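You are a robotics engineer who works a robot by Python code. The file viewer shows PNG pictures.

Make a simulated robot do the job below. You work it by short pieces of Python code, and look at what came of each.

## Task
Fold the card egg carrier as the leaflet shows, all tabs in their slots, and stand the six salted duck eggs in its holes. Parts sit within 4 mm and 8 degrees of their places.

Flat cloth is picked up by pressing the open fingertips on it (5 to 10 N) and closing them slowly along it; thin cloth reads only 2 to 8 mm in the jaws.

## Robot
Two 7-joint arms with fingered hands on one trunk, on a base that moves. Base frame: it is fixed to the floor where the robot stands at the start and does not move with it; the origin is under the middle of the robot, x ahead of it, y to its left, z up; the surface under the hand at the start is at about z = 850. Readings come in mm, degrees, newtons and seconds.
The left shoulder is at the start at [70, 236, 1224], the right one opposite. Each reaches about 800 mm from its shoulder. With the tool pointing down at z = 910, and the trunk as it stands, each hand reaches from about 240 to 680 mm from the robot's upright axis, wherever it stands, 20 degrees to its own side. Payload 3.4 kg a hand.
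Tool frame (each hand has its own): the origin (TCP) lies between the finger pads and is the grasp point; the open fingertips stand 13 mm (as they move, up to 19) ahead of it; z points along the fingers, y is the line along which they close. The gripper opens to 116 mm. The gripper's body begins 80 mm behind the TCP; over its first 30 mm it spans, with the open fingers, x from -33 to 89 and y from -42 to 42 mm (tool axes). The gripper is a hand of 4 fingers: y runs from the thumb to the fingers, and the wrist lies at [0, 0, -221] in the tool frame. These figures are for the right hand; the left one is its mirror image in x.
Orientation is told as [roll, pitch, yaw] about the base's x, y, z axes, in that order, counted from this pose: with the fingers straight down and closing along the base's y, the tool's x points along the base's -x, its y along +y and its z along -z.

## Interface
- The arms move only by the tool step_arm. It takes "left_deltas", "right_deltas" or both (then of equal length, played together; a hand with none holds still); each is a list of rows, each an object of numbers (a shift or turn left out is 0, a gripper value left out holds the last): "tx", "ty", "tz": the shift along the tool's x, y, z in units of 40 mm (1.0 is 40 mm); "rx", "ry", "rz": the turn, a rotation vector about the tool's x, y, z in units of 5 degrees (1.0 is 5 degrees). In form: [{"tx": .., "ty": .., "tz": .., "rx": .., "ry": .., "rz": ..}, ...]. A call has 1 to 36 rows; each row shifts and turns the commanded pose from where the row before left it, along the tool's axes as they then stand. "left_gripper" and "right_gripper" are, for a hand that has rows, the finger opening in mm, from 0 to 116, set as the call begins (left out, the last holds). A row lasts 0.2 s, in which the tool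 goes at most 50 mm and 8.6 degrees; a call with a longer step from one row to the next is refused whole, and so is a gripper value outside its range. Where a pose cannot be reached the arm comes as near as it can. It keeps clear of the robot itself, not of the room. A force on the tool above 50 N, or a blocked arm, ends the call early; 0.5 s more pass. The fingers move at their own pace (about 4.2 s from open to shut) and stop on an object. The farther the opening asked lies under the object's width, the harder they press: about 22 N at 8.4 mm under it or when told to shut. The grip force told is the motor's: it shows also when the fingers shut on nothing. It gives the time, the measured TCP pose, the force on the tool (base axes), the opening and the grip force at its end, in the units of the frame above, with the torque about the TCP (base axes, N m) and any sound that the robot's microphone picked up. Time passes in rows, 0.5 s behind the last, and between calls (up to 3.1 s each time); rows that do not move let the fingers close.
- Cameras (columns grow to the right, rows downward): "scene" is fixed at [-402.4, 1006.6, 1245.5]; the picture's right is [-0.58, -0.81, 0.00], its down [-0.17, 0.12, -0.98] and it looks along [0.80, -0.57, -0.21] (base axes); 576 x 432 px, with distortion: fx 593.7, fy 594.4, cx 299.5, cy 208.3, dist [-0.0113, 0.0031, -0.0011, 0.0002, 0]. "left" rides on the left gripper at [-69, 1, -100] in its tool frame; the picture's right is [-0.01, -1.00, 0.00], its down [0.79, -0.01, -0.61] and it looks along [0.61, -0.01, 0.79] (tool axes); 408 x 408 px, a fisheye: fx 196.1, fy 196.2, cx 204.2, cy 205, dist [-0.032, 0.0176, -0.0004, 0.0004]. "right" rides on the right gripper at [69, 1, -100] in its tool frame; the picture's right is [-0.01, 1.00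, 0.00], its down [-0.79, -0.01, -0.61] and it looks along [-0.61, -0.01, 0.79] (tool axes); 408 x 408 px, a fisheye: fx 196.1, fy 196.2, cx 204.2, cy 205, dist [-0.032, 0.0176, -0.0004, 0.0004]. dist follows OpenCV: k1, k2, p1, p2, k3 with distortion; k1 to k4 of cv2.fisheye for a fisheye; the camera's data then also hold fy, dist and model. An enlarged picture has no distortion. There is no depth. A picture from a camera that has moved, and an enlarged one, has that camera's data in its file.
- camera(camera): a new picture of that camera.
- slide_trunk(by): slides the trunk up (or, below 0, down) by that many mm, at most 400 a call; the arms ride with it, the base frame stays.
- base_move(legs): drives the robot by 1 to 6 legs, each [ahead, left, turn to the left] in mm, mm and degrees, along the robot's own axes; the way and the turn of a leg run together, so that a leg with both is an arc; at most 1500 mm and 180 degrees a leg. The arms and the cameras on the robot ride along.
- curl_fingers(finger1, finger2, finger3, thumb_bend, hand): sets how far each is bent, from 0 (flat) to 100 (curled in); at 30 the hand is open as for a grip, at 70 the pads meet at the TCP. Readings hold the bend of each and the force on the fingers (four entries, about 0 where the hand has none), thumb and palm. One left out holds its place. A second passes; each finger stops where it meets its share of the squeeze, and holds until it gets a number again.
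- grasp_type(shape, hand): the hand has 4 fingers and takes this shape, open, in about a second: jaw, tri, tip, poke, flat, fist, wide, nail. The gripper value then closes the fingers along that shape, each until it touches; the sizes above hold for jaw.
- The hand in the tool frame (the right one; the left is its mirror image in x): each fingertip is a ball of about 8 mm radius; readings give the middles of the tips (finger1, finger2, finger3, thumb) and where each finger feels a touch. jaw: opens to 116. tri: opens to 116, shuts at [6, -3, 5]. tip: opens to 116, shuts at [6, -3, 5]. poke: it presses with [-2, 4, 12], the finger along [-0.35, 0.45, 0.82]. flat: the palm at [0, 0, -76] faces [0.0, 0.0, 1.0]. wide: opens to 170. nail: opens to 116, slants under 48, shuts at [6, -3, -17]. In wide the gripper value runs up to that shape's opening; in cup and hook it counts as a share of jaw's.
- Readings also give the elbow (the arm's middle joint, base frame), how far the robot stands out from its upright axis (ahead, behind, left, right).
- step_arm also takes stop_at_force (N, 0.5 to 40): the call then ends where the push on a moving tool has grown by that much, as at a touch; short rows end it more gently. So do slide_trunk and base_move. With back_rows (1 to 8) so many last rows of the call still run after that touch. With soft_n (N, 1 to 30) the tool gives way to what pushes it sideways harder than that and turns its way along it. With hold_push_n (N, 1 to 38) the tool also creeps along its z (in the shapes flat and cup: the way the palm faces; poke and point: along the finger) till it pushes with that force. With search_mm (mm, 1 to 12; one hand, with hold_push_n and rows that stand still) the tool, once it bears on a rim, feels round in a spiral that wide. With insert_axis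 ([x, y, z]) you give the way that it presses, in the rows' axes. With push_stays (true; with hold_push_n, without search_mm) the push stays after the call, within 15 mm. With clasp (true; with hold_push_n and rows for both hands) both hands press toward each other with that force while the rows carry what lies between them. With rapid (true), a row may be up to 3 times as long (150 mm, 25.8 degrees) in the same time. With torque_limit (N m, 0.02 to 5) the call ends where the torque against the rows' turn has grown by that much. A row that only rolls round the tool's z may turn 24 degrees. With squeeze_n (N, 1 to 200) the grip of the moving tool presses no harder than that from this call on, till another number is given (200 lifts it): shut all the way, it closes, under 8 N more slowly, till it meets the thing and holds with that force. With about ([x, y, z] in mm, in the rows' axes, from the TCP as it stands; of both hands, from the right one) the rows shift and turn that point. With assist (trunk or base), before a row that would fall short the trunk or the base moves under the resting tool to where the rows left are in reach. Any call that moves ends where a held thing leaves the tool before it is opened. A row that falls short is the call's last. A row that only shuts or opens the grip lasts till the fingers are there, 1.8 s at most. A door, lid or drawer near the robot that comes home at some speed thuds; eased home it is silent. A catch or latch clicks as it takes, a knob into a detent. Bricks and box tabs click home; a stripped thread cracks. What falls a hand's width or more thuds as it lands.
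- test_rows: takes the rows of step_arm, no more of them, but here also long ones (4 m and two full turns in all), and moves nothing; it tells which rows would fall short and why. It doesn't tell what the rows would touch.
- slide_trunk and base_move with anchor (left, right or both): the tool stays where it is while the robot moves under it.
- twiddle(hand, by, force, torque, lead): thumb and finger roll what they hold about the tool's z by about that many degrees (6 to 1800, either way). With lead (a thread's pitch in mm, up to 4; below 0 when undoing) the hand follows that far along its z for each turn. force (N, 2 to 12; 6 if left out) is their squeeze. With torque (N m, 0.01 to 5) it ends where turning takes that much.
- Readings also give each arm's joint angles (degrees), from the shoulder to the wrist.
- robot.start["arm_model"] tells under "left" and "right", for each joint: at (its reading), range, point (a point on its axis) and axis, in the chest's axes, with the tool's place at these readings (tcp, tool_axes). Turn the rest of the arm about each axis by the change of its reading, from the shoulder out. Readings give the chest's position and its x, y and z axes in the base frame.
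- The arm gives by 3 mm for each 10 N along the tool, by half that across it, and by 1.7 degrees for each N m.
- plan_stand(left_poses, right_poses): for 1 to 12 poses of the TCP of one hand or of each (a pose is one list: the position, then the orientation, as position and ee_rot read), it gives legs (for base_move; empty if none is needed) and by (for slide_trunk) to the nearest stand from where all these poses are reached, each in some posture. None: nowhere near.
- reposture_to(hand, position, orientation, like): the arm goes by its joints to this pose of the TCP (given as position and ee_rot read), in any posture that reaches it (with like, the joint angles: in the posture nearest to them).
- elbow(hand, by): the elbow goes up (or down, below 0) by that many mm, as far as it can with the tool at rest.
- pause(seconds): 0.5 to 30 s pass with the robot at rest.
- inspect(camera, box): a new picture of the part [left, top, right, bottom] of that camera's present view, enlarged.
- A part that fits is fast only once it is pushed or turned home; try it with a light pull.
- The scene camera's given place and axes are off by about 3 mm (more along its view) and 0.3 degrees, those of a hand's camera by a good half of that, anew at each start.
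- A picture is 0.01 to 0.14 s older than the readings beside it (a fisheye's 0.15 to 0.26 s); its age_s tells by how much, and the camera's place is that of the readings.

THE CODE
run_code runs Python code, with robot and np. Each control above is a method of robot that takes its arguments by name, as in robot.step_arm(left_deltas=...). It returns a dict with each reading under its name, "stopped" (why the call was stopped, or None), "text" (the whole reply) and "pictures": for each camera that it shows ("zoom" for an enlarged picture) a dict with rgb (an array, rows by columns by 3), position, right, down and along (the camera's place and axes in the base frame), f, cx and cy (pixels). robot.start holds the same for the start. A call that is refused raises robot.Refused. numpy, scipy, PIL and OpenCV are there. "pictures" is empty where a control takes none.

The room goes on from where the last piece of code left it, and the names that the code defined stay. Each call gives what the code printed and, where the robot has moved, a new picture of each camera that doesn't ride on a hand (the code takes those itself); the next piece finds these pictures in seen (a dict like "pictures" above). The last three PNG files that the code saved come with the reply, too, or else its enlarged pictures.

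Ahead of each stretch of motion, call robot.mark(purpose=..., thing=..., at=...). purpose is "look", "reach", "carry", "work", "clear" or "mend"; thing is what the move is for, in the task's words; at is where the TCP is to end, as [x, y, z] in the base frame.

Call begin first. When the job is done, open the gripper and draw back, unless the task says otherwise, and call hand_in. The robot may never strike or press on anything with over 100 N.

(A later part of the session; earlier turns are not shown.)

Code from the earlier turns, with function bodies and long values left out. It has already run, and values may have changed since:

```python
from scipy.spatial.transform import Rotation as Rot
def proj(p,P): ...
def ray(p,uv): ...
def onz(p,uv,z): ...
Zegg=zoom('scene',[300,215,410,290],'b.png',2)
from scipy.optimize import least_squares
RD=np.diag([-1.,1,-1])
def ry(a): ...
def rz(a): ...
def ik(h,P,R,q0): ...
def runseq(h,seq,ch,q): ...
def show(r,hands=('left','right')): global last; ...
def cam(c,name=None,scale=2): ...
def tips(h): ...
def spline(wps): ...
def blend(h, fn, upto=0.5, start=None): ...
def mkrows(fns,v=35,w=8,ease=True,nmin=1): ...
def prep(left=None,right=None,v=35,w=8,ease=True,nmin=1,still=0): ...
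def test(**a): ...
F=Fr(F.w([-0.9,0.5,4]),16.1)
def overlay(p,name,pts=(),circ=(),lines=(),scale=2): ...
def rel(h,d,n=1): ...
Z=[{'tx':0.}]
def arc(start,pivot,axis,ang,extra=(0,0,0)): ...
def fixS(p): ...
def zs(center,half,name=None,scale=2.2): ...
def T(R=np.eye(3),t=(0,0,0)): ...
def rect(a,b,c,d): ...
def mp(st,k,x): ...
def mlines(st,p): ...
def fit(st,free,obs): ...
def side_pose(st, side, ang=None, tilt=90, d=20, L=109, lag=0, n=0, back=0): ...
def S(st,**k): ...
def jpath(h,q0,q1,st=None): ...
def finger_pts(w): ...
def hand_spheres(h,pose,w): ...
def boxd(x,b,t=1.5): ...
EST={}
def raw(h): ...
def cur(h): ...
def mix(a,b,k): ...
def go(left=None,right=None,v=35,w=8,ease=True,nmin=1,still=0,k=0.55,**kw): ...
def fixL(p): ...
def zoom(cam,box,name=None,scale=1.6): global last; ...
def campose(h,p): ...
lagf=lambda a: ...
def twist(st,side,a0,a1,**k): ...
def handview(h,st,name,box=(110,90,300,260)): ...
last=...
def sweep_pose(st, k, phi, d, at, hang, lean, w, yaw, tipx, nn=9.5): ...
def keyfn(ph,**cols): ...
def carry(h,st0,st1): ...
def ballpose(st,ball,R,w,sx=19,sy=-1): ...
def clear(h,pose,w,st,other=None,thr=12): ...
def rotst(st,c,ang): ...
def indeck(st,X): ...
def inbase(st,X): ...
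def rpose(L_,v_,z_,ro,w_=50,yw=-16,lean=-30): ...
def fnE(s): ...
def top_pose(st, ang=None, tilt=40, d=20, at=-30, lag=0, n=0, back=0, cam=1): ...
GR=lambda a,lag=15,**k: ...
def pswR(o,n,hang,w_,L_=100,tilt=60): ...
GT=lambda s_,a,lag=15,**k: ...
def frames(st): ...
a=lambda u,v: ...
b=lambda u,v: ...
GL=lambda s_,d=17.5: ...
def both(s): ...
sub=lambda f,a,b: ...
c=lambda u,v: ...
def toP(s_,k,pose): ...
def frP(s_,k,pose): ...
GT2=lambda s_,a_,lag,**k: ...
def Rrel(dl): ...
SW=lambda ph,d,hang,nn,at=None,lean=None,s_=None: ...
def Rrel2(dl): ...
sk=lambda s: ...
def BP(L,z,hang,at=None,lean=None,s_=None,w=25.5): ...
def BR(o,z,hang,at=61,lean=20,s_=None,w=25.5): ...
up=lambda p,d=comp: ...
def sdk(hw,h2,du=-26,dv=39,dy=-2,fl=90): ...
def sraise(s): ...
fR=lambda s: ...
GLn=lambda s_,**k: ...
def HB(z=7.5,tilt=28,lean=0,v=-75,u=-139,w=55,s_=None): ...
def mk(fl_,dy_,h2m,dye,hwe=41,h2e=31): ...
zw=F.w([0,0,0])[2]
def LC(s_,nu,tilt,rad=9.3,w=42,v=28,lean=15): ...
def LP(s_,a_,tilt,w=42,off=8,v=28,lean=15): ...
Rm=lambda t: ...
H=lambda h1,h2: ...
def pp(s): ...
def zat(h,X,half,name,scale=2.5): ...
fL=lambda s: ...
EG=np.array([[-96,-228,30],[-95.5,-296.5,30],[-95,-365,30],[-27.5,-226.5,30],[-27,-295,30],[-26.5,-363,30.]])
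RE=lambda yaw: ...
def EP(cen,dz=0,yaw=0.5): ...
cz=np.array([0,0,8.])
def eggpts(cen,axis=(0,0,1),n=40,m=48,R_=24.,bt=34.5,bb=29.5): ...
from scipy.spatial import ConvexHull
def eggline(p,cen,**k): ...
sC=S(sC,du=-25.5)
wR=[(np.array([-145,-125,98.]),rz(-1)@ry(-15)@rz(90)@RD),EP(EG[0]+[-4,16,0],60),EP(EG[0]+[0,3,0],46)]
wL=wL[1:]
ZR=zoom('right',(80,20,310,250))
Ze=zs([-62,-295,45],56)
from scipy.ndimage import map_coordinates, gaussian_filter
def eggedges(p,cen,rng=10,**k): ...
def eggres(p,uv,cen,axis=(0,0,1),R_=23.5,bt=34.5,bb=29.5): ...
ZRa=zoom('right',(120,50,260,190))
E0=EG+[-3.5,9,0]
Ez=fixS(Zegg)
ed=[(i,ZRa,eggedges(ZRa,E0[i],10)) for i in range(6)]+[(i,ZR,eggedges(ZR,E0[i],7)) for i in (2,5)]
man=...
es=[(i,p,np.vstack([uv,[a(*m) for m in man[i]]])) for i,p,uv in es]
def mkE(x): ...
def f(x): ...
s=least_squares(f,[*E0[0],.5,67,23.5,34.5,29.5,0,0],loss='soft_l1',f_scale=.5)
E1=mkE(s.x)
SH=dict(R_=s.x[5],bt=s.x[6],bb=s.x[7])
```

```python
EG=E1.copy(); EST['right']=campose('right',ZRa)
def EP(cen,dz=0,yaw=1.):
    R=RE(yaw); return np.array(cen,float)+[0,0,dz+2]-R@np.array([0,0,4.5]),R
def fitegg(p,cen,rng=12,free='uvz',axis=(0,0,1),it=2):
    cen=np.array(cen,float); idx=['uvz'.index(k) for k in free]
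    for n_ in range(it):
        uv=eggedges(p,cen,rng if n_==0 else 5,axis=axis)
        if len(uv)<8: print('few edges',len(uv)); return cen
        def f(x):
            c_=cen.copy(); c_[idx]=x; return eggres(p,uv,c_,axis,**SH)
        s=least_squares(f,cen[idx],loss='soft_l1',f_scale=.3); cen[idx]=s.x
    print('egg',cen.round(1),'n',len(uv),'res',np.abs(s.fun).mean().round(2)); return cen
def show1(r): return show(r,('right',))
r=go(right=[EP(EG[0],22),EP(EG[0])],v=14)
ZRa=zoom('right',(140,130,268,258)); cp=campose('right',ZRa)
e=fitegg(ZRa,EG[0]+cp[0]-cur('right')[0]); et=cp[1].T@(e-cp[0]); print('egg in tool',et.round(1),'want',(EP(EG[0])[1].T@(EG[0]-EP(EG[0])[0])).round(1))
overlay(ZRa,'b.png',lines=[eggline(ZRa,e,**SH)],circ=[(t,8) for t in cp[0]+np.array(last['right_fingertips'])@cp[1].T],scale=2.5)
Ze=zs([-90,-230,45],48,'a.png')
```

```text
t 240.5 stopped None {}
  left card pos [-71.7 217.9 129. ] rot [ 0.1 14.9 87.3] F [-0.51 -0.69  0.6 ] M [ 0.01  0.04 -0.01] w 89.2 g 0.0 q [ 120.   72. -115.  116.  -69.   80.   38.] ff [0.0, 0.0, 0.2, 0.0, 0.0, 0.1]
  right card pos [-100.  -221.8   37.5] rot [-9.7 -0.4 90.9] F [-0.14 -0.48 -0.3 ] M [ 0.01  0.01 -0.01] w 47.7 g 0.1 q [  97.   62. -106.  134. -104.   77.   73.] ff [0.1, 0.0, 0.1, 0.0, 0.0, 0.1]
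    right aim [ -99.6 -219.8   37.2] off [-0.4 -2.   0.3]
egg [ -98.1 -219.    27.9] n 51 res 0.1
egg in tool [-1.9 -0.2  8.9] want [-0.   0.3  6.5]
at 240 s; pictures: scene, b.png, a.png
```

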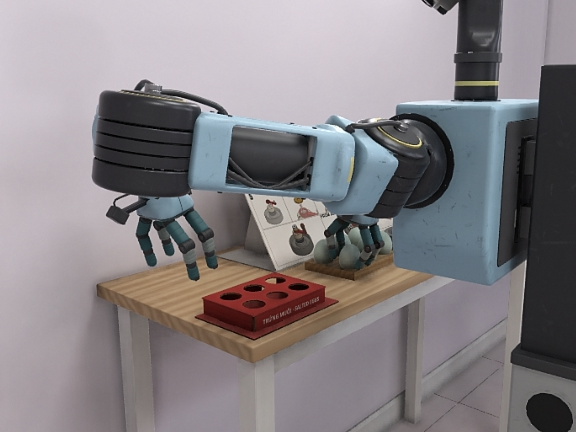

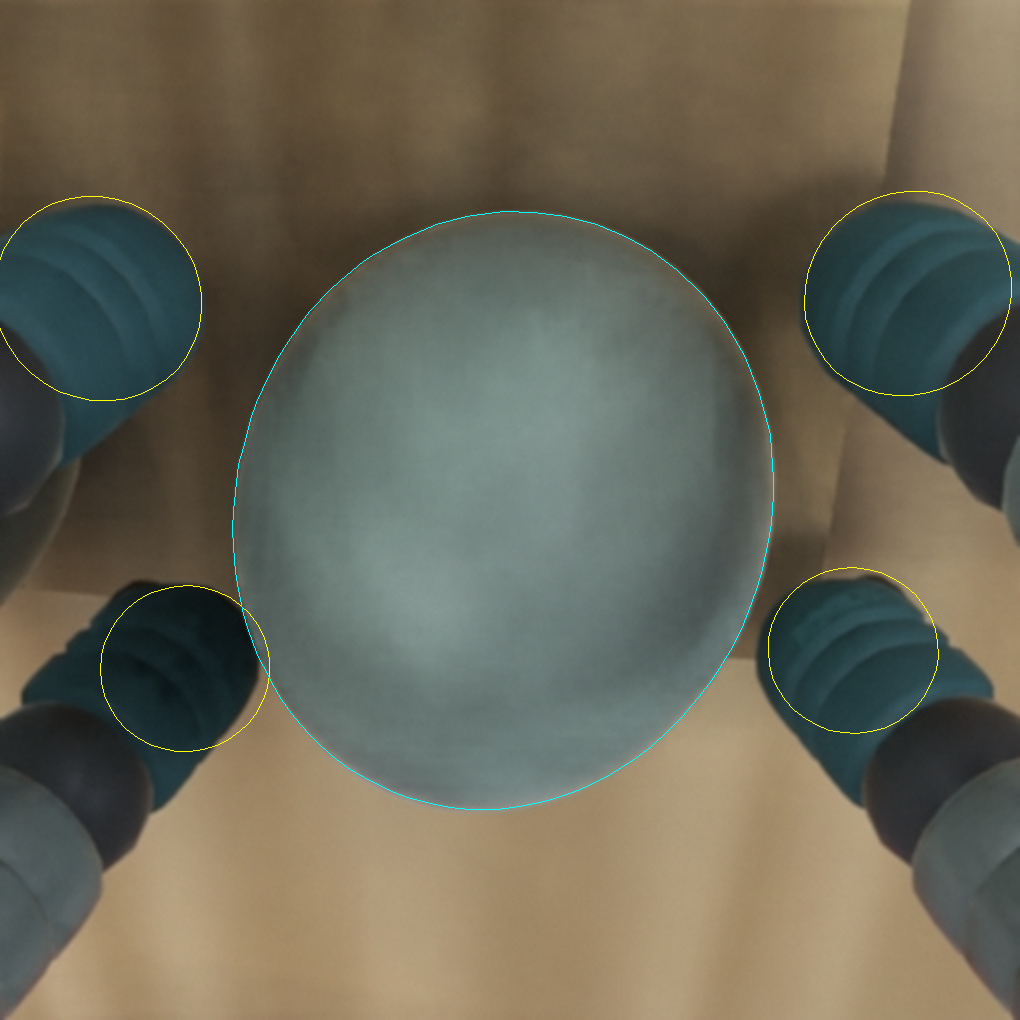

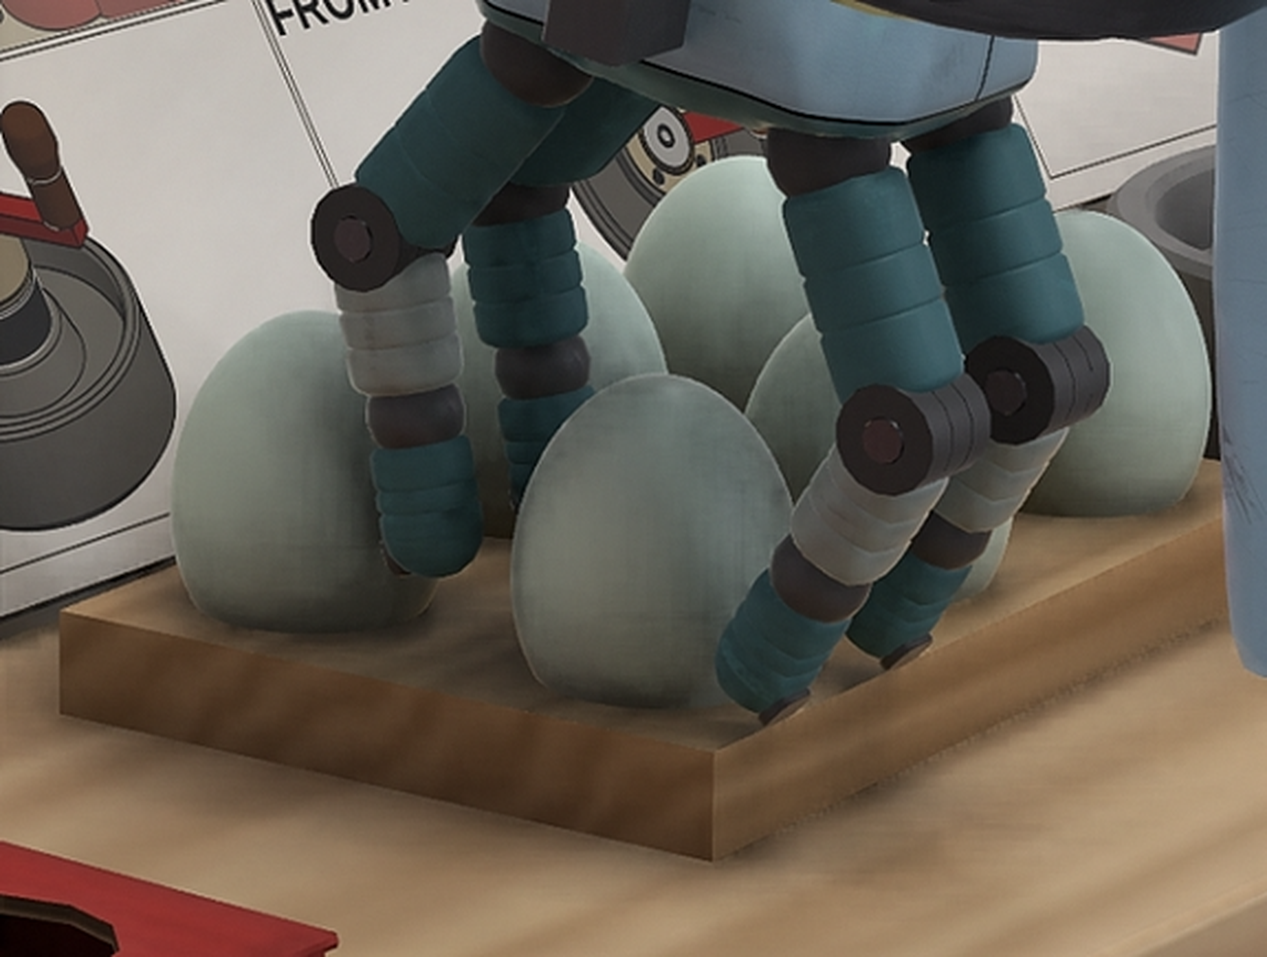

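```python
e_before=et.copy(); uvb=eggedges(ZRa,e,5); Zb4=ZRa
r=show1(robot.step_arm(right_deltas=Z*5,right_gripper=0,squeeze_n=5)); print(r.get('right_touch'),r['right_fingertips'])
ZRa=zoom('right',(140,130,268,258)); cp=campose('right',ZRa)
e=fitegg(ZRa,cp[0]+cp[1]@et); et=cp[1].T@(e-cp[0]); print('egg in tool',et.round(1),e_before.round(1))
overlay(ZRa,'b.png',lines=[eggline(ZRa,cp[0]+cp[1]@e_before,**SH)],scale=2.5)
Ze2=zs([-90,-230,45],48,'a.png')
```

```text
t 242.9 stopped None {}
  right card pos [-101.3 -220.9   36.5] rot [-9.7 -0.4 90.9] F [0.12 0.07 0.1 ] M [0.03 0.01 0.02] w 26.8 g 5.1 q [  97.   62. -106.  134. -104.   77.   73.] ff [3.5, 3.7, 4.2, 0.0, 2.7, 0.0]
[[14.0, 17.3, 4.9], [-13.8, 18.6, 5.2], [-14.0, -19.3, 4.7], [14.8, -15.7, 5.1]] [[19.4, 20.4, 5.1], [-18.7, 23.4, 4.9], [-18.8, -23.1, 5.0], [18.7, -20.3, 5.0]]
egg [ -99.3 -218.4   30.6] n 31 res 0.11
egg in tool [-1.6 -0.7  6.8] [-1.9 -0.2  8.9]
at 243 s; pictures: scene, b.png, a.png
```

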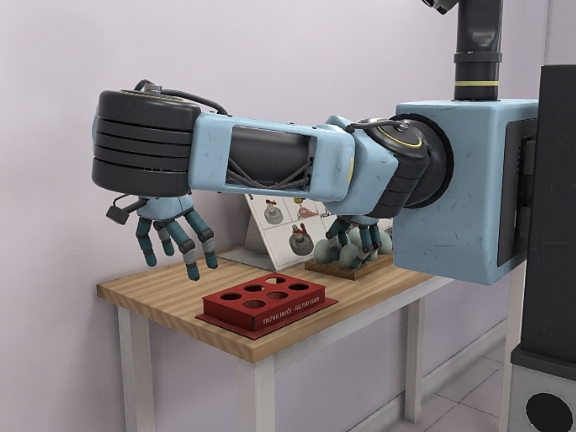

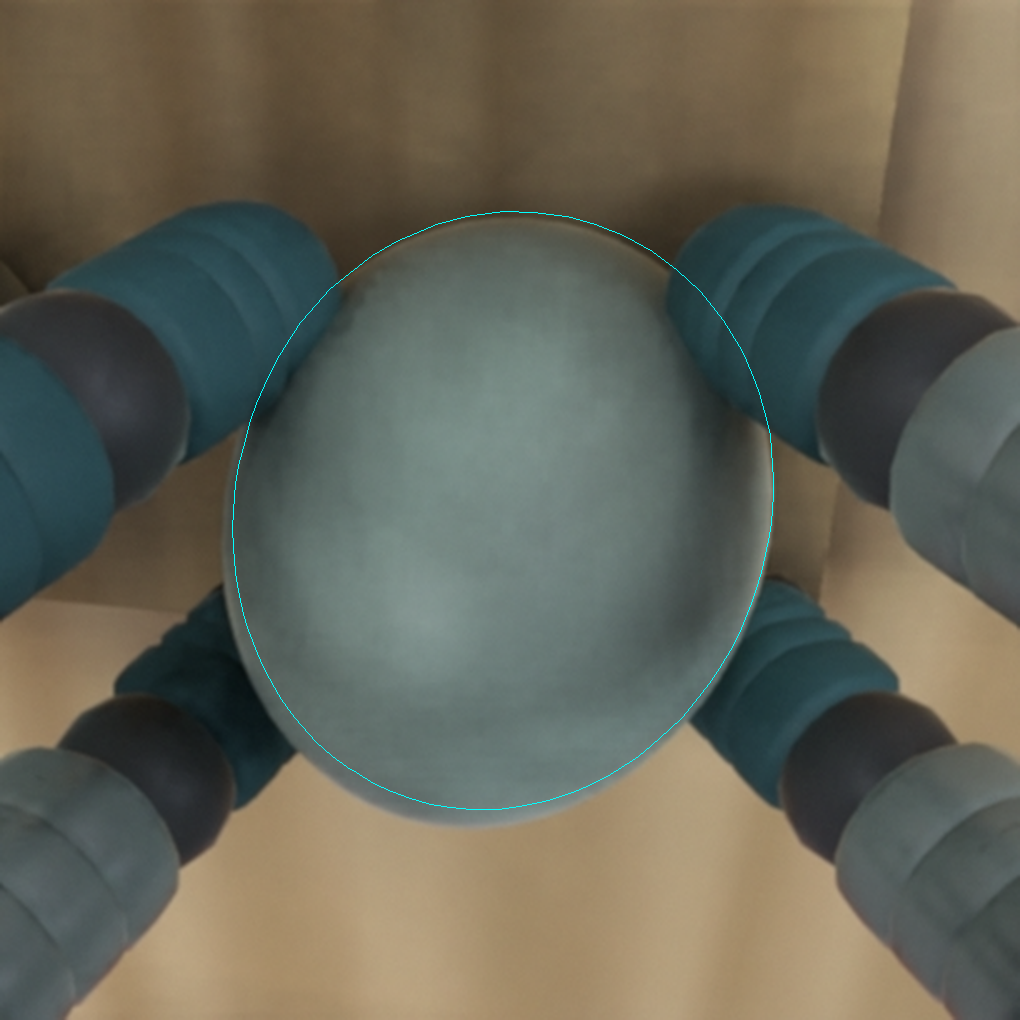

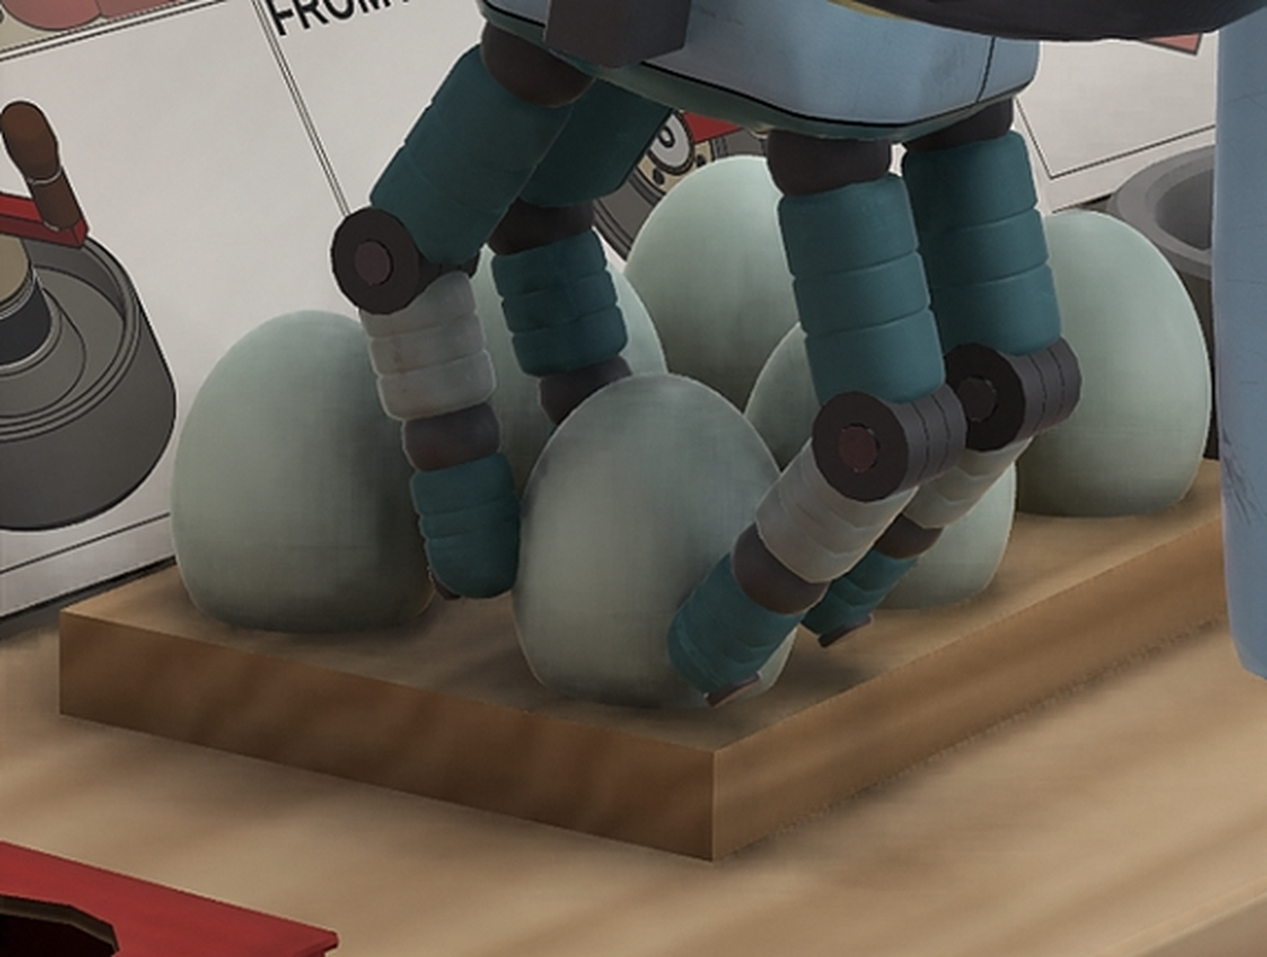

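```python
HOLES=[(35,58),(35,0),(35,-58),(93,58),(93,0),(93,-58)]
def seat(k,s_=None): return mp(sC if s_ is None else s_,'deck',(*HOLES[k],-1.5-15.7))
def PP(k,et,dz,s_=None):
    R=RE(-2.4); return seat(k,s_)+[0,0,dz]-R@et,R
def holeedges(p,s_,k,rng=12):
    im=gaussian_filter(np.asarray(p['rgb'],float),(.8,.8,0)); q=im[...,0]-im[...,1]; out=[]
    c3=mp(s_,'deck',(*HOLES[k],-1.5)); c0=proj(p,F.w(c3))
    if (F.w(c3)-p['position'])@p['along']<10: return np.zeros((0,2))
    for an in np.radians(np.arange(7.5,360,15)):
        u_=proj(p,F.w(mp(s_,'deck',(HOLES[k][0]+20*np.cos(an),HOLES[k][1]+20*np.sin(an),-1.5)))); d=(u_-c0)/np.linalg.norm(u_-c0)
        t=np.arange(-rng-3,rng+3,.25); pts=u_+t[:,None]*d
        if pts.min()<1 or pts[:,0].max()>q.shape[1]-2 or pts[:,1].max()>q.shape[0]-2: continue
        v_=map_coordinates(q,pts.T[::-1],order=1); g=np.gradient(v_); j=12+np.argmax(g[12:-12])
        if v_.min()<0 or v_[j+11]-v_[j-11]<12 or v_[j+11]<25: continue
        out.append(pts[j])
    return np.array(out).reshape(-1,2)
def fitholes(p,s_,ks,free=(0,1,2,8),rng=14):
    s_=s_.copy(); free=list(free); s0=s_.copy()
    for n_ in range(2):
        ed=[(k,holeedges(p,s_,k,rng if n_==0 else 4)) for k in ks]
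        def f(x):
            t=s_.copy(); t[free]=x; z_=zw+mp(t,'deck',(64,0,-1.5))[2]; o=[]
            for k,uv in ed:
                if len(uv): o.append(np.linalg.norm(indeck(t,F.l(onz(p,uv,z_)))[:,:2]-HOLES[k],axis=1)-20.)
            return np.concatenate(o+[(x-s0[free])*.08])
        s=least_squares(f,s_[free],loss='soft_l1',f_scale=.3); s_[free]=s.x
    print('holes',s_[[0,1,2,8]].round(1),[len(uv) for _,uv in ed],'res',np.abs(s.fun).mean().round(2)); return s_
def carrypath(et,k,dz=15):
    P,R=cur('right'); Pe,Re=PP(k,et,dz); top=seat(k)[2]+34-(Re@et)[2]
    return [(P+[0,0,20],R),(np.array([P[0],P[1]+32,top-3]),R),(np.array([(P[0]+Pe[0])/2,(P[1]+Pe[1])/2,top+6]),RE(-.7)),(np.array([Pe[0],Pe[1]-24,top]),Re),(Pe,Re)]
et=np.array([-1.7,-.4,7.2])
wR=carrypath(et,0)
r=test(right=wR,v=32); assert 'every row' in r['text']
robot.mark(purpose='carry',thing='first salted duck egg',at=F.w(PP(0,et,0)[0]).tolist())
r=go(right=wR,v=32)
ZRa=zoom('right',(140,130,268,258)); cp=campose('right',ZRa); e=fitegg(ZRa,cp[0]+cp[1]@et); et2=cp[1].T@(e-cp[0]); print('egg in tool',et2.round(1),last['right_fingertips'])
ZR=zoom('right',(130,60,320,250)); sH=fitholes(ZR,sC,range(6)); print('cam',cp[0].round(1),'seat',seat(0,sH).round(1),'egg',e.round(1))
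overlay(ZR,'b.png',lines=mlines(sH,ZR),scale=2.5)
ZL=zoom('left',(140,140,270,270)); sL=fitholes(ZL,sC,range(6)); eL=fitegg(ZL,e,20); print('L: seat',seat(0,sL).round(1)); overlay(ZL,'c.png',lines=mlines(sL,ZL)+[eggline(ZL,eL,**SH)],scale=2.5)
Zs=zs(seat(0),48); overlay(Zs,'a.png',lines=[eggline(Zs,e,**SH)],scale=2.2)
```

```text
[13] every row is in reach
right fingertips at the last pose, as now bent (base frame): [[466.0, 501.0, 913.0], [455.0, 537.0, 912.0], [499.0, 548.0, 921.0], [506.0, 511.0, 920.0]]
t 246.1 stopped None {}
  left card pos [-71.6 218.4 128.8] rot [ 0.1 15.  87.3] F [-0.23 -0.45  0.4 ] M [-0.01 -0.02  0.05] w 89.2 g 0.0 q [ 120.   72. -115.  116.  -69.   80.   38.] ff [0.1, 0.0, 0.1, 0.1, 0.0, 0.0]
  right card pos [-58.8  94.4  70.1] rot [-10.3   0.   87.7] F [-0.33 -0.42 -1.1 ] M [ 0.01 -0.01 -0.01] w 27.6 g 5.1 q [ 96.  -8. -98.  80. -93.  82.  90.] ff [4.4, 4.7, 5.4, 0.0, 4.9, 0.0]
    right aim [-59.8  94.8  67.4] off [ 0.9 -0.4  2.7]
    right_touch [[13.9, 18.2, 5.2], [-14.7, 19.6, 4.8], [-14.3, -18.3, 4.4], [14.8, -16.3, 4.0]]
egg [-56.5  96.7  60.1] n 9 res 0.23
egg in tool [-2.5 -0.3  8. ] [[19.4, 20.4, 5.1], [-18.7, 23.4, 4.9], [-18.8, -21.5, 5.1], [19.2, -20.5, 4.2]]
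holes [-25.5  37.   -2.4   0. ] [6, 24, 0, 11, 21, 0] res 0.99
cam [-58.3  94.3  67.9] seat [-58.   96.4  45.4] egg [-56.5  96.7  60.1]
holes [-25.5  37.   -2.4   0. ] [15, 0, 7, 24, 11, 0] res 1.0
egg [-56.7  96.   63.5] n 31 res 0.31
L: seat [-58.   96.4  45.4]
at 246 s; pictures: scene, b.png, c.png, a.png
```

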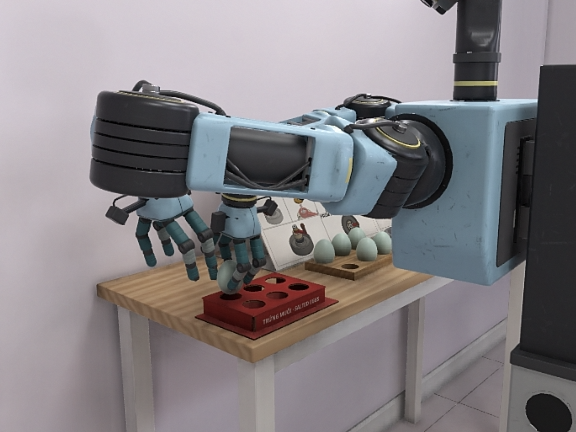

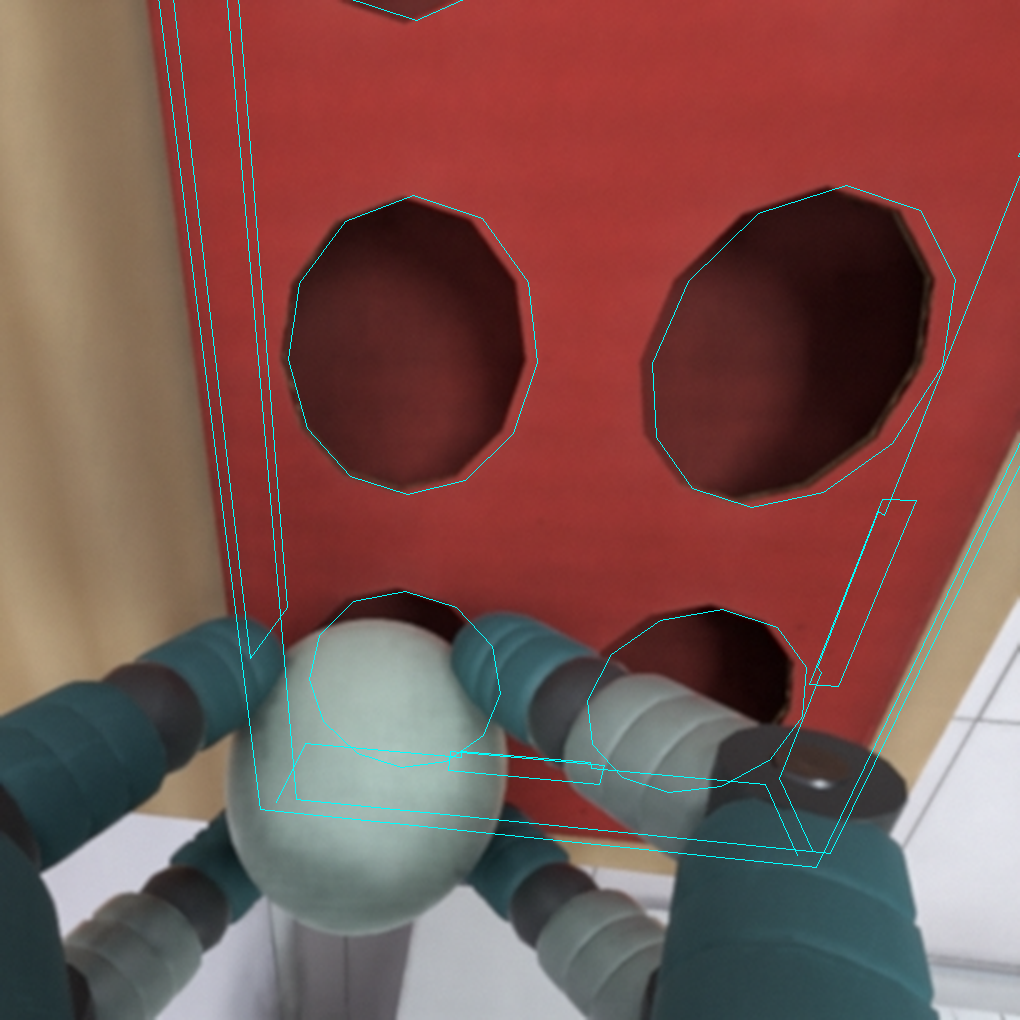

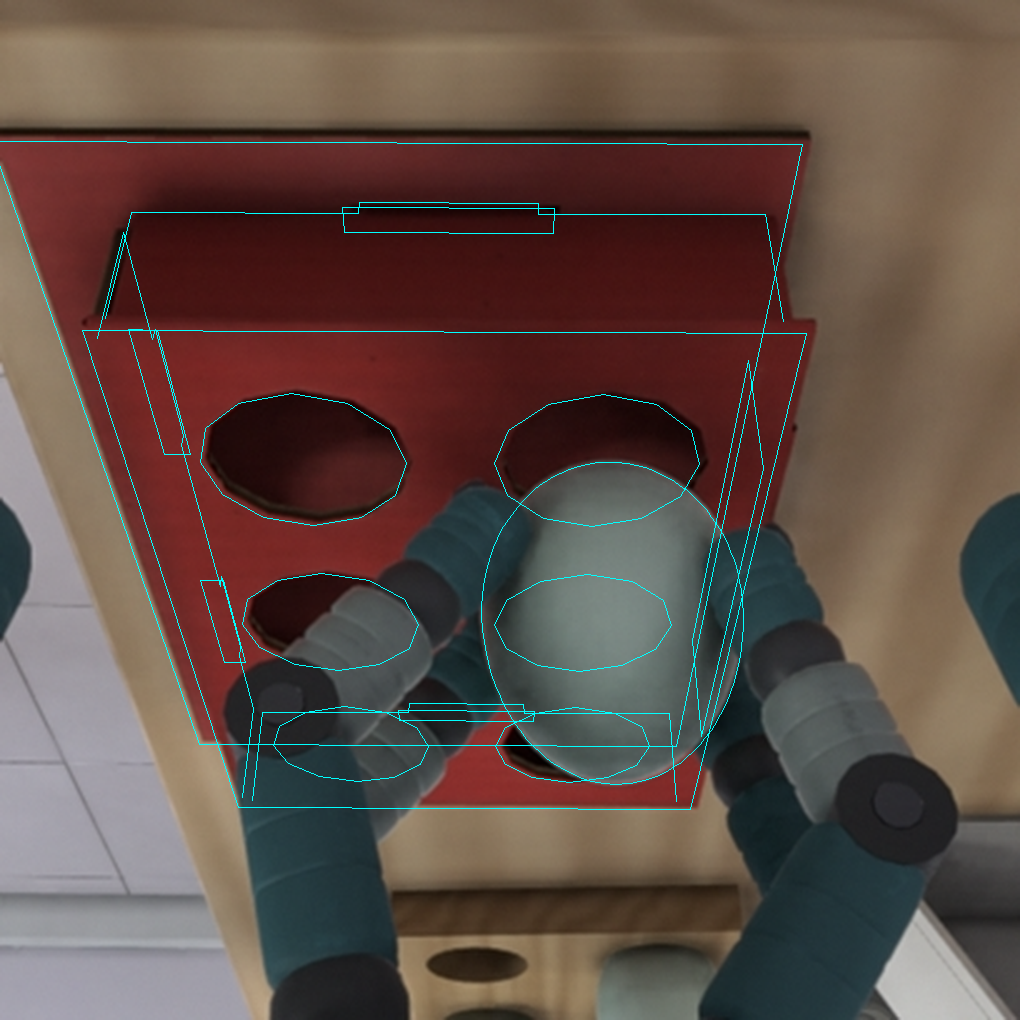

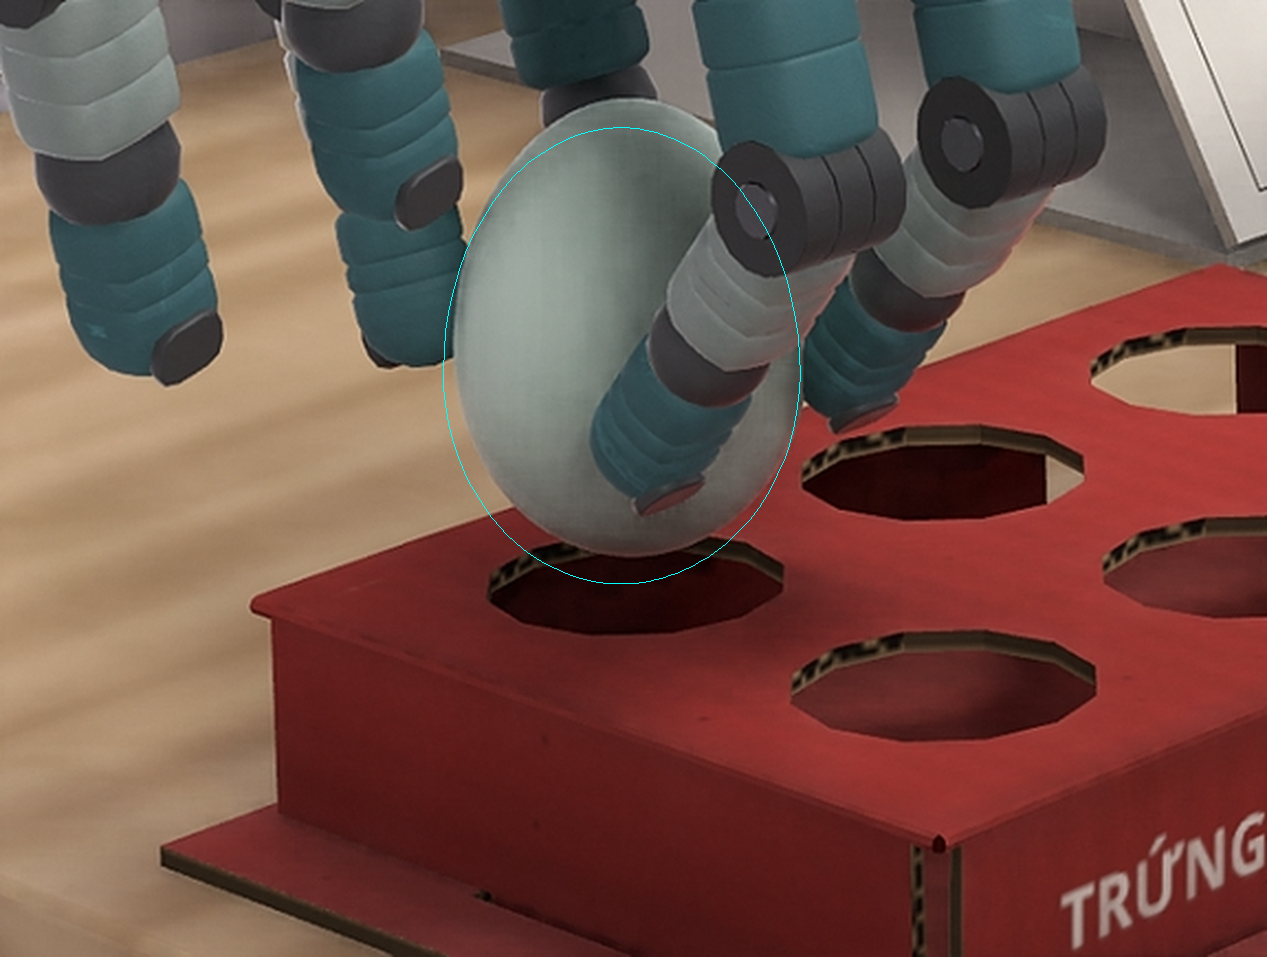

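```python
def indeck(s_,X):
    M=frames(s_)['deck']; return (np.asarray(X)-M[:3,3])@M[:3,:3]
sH=fitholes(ZR,sC,range(6)); sL=fitholes(ZL,sC,range(6))
dR=seat(0,sH)-(cp[0]+cp[1]@et); dL=seat(0,sL)-eL; print(dR.round(1),dL.round(1))
d_=dR*.6+dL*.4
assert np.hypot(*d_[:2])<3
rows=rel('right',(d_[0],d_[1],-6))+rel('right',(0,0,d_[2]+10),2)+rel('right',(0,0,-7),4)
r=show1(robot.step_arm(right_deltas=rows,stop_at_force=2)); EST['right']=raw('right')
ZL=zoom('left',(140,140,270,270)); sL=fitholes(ZL,sL,range(6)); eL=fitegg(ZL,seat(0,sL),14); print('L: egg-seat',(eL-seat(0,sL)).round(1)); overlay(ZL,'c.png',lines=[eggline(ZL,eL,**SH)],scale=2.5)
Zs=zs(seat(0),48); overlay(Zs,'a.png',lines=[eggline(Zs,eL,**SH)],scale=2.2)
```

```text
holes [-23.6  37.   -2.4  -2.3] [7, 24, 1, 11, 24, 0] res 0.21
holes [-24.1  37.7  -2.3  -0.2] [16, 0, 5, 24, 11, 0] res 0.24
[  0.4   0.6 -17.8] [ -0.1   1.1 -18.3]
t 248.2 stopped stopped in row 7 (right hand): the force on the tool changed by as much as was asked; the commanded pose now lies on the row's line, as far along as the tool got {}
  right card pos [-59.2  96.3  51.3] rot [-10.3   0.1  87.7] F [ 0.22 -0.69 -0.5 ] M [-0.01  0.   -0.01] w 27.7 g 5.0 q [  94.   -8. -100.   79.  -94.   80.   91.] ff [4.4, 5.3, 5.5, 0.0, 4.4, 0.0]
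holes [-25.5  38.7  -2.7   2.6] [0, 2, 24, 17, 1, 6] res 0.42
egg [-57.3  85.4  38.4] n 30 res 0.48
L: egg-seat [  0.4 -12.9  -9.6]
at 248 s; pictures: scene, c.png, a.png
```

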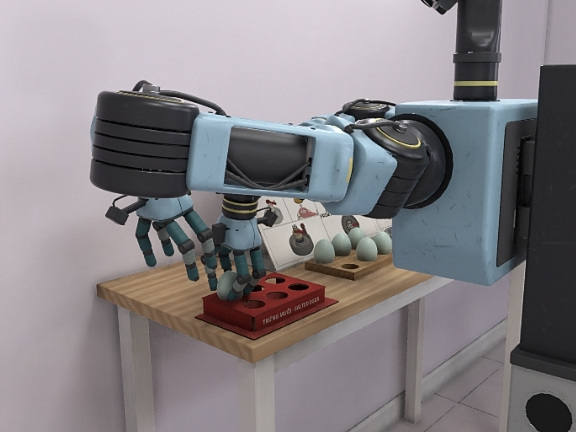

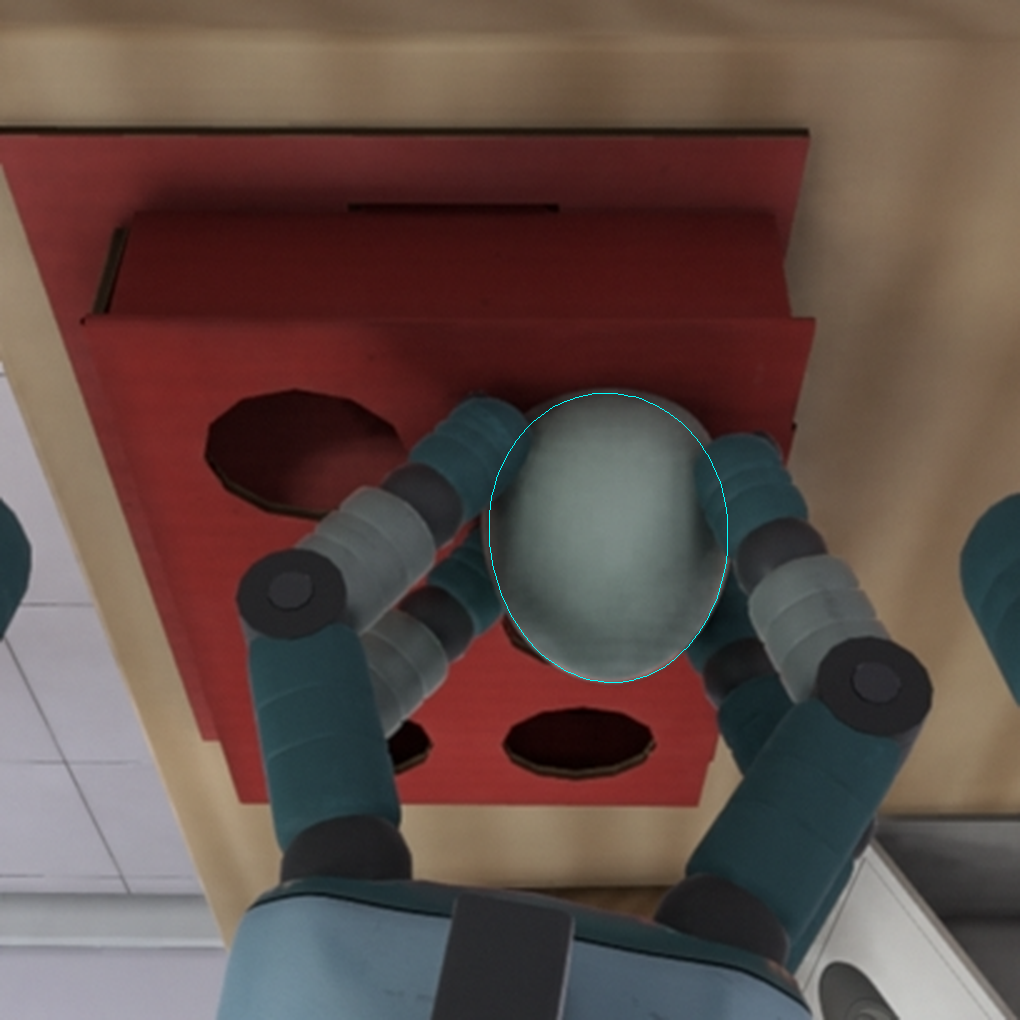

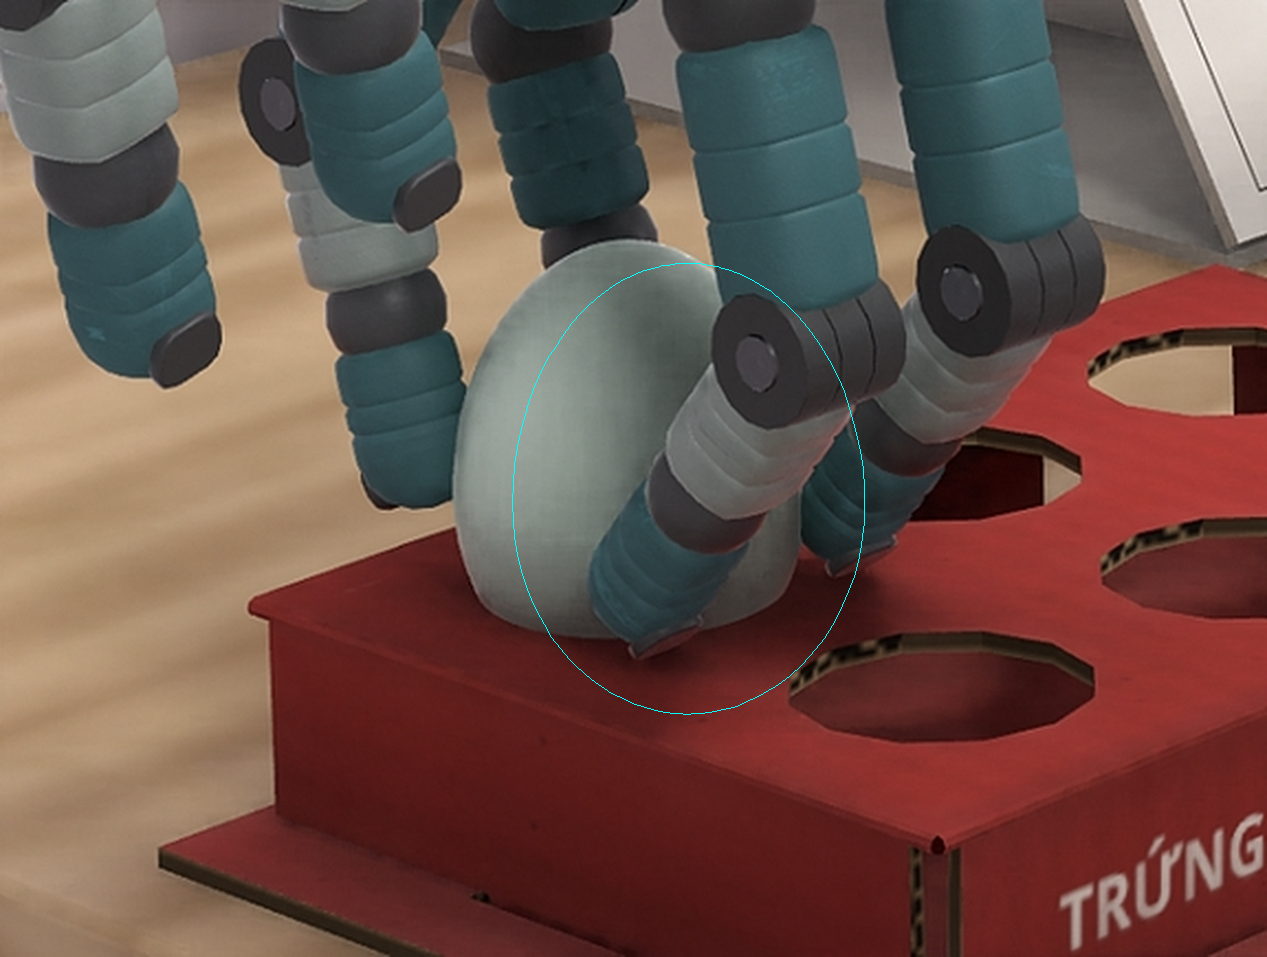

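```python
sC[0],sC[1]=-23.8,37.5
P,R=cur('right')
robot.mark(purpose='clear',thing='first salted duck egg in its hole',at=F.w(P+[0,0,50]).tolist())
r=robot.step_arm(right_deltas=Z*3,right_gripper=46); show(r)
print(tips('right').round(1))
p=zs(seat(0),48,'a.png')
ZL=zoom('left',(140,140,270,270),'b.png')
ZR=zoom('right',(120,110,290,280),'c.png')
```

```text
t 249.7 stopped None {}
  left card pos [-73.7 219.1 130.2] rot [ 0.1 15.  87.3] F [ 0.19 -0.06 -0.8 ] M [ 0.02  0.   -0.01] w 89.2 g 0.0 q [ 120.   72. -115.  116.  -69.   80.   38.] ff [0.0, 0.0, 0.0, 0.0, 0.1, 0.1]
  right card pos [-59.3  96.2  51.5] rot [-10.3   0.   87.7] F [ 0.41 -0.01 -0.3 ] M [ 0.    0.01 -0.01] w 45.7 g 0.1 q [  94.   -8. -100.   79.  -94.   80.   91.] ff [0.0, 0.1, 0.0, 0.1, 0.0, 0.0]
[[-89.4  77.8  40.6]
 [-88.4 116.8  40.1]
 [-26.6 114.7  51.7]
 [-28.1  75.3  52.9]]
at 250 s; pictures: scene, a.png, b.png, c.png
```

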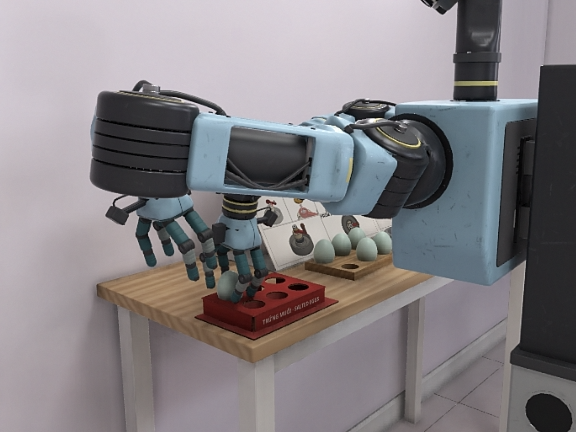

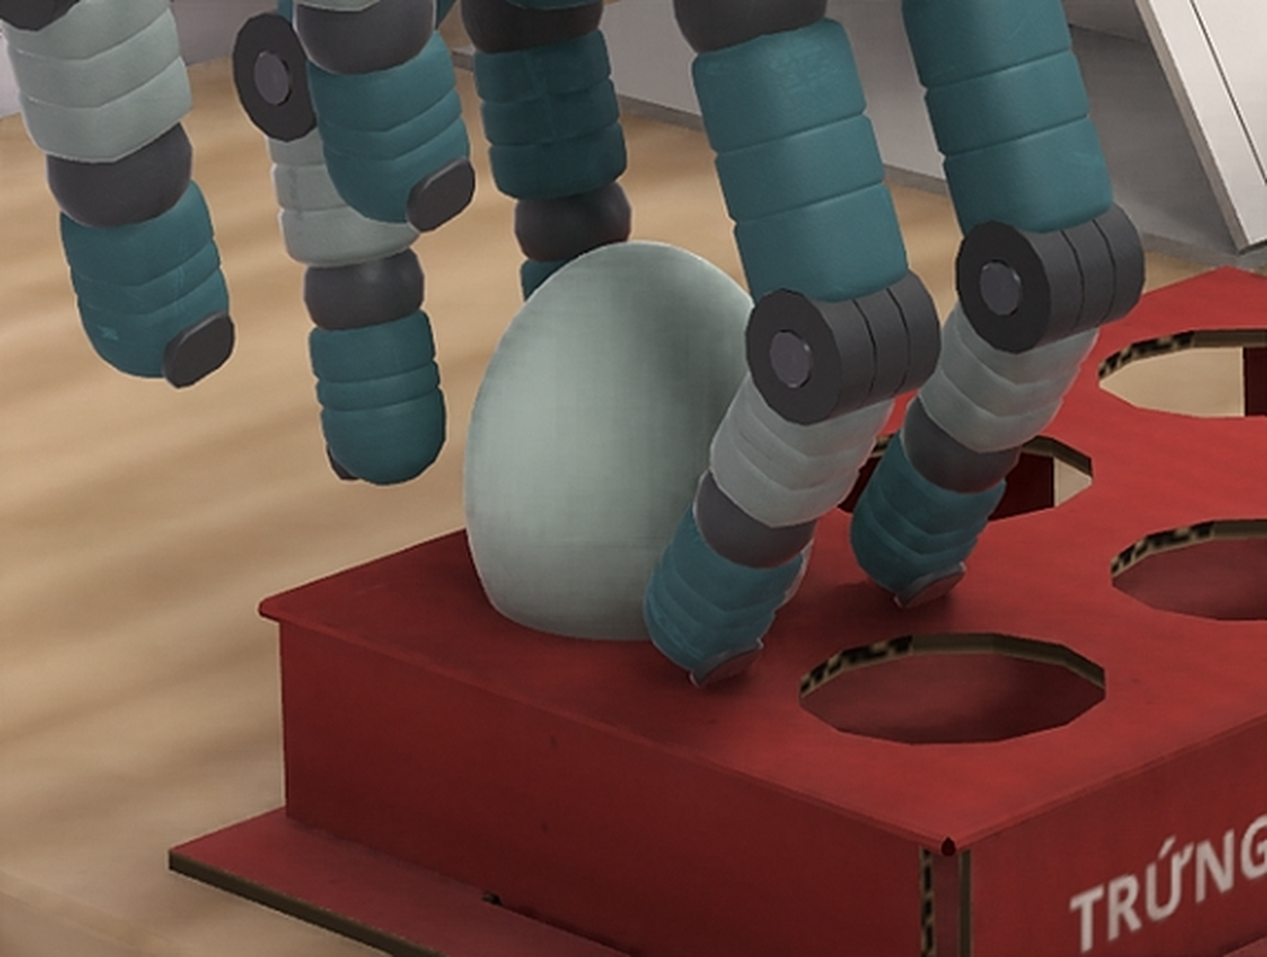

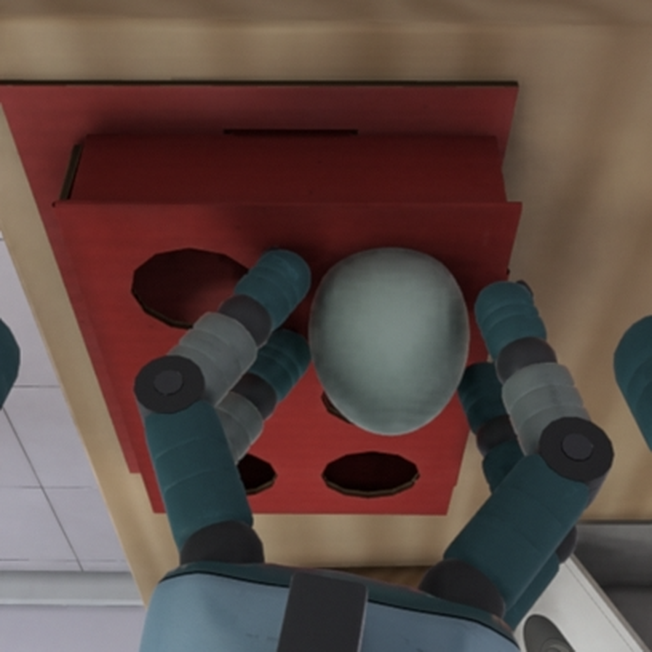

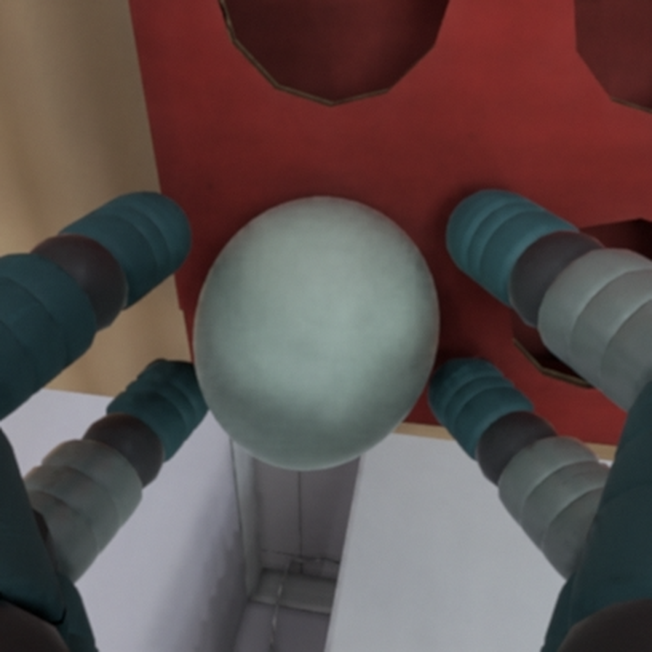

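```python
def backpath(k):
    P,R=cur('right'); e=EG[k]
    Pm=EP(e+[-4,16,0],60)[0]
    return [(P+[-2,0,22],R),(P+[-6,-22,46],R),(np.array([(P[0]+Pm[0])/2,(P[1]+Pm[1])/2,108.]),RE(-.7)),EP(e+[-2,18,0],62),EP(e,46)]
wR=backpath(1)
for w_ in wR: print(w_[0].round(1))
r=test(right=wR,v=34)
fn=spline([cur('right')]+wR)
for t in np.linspace(0,1,25): print(fn(t)[0].round(1),end=' ')
```

```text
[-61.2  96.3  73.3]
[-65.2  74.3  97.3]
[-80.8 -87.9 108. ]
[-100.3 -270.1   99.2]
[ -98.3 -288.1   83.2]
[15] every row is in reach
right fingertips at the last pose, as now bent (base frame): [[526.0, 117.0, 923.0], [515.0, 154.0, 923.0], [573.0, 171.0, 934.0], [584.0, 135.0, 935.0]]
[-59.2  96.3  51.3] [-60.2  96.3  63.5] [-61.4  96.2  74.6] [-62.9  90.2  86.2] [-64.5  79.   95.5] [-66.2  66.9  98.8] [-68.  52. 101.] [-69.7  34.3 103. ] [-71.6  14.6 104.6] [-73.4  -6.5 105.9] [-75.3 -28.3 106.8] [-77.2 -50.2 107.5] [-79.2 -71.5 107.9] [-81.2 -91.6 108. ] [ -83.5 -112.3  107.9] [ -86.1 -134.3  107.6] [ -88.9 -156.9  107. ] [ -91.7 -179.4  106.3] [ -94.4 -201.3  105.4] [ -96.8 -222.   104.2] [ -98.6 -240.8  102.8] [ -99.9 -257.   101.1] [-100.3 -270.2   99.2] [ -99.7 -280.2   93. ] [ -98.3 -288.1   83.2]
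at 250 s; pictures: scene
```

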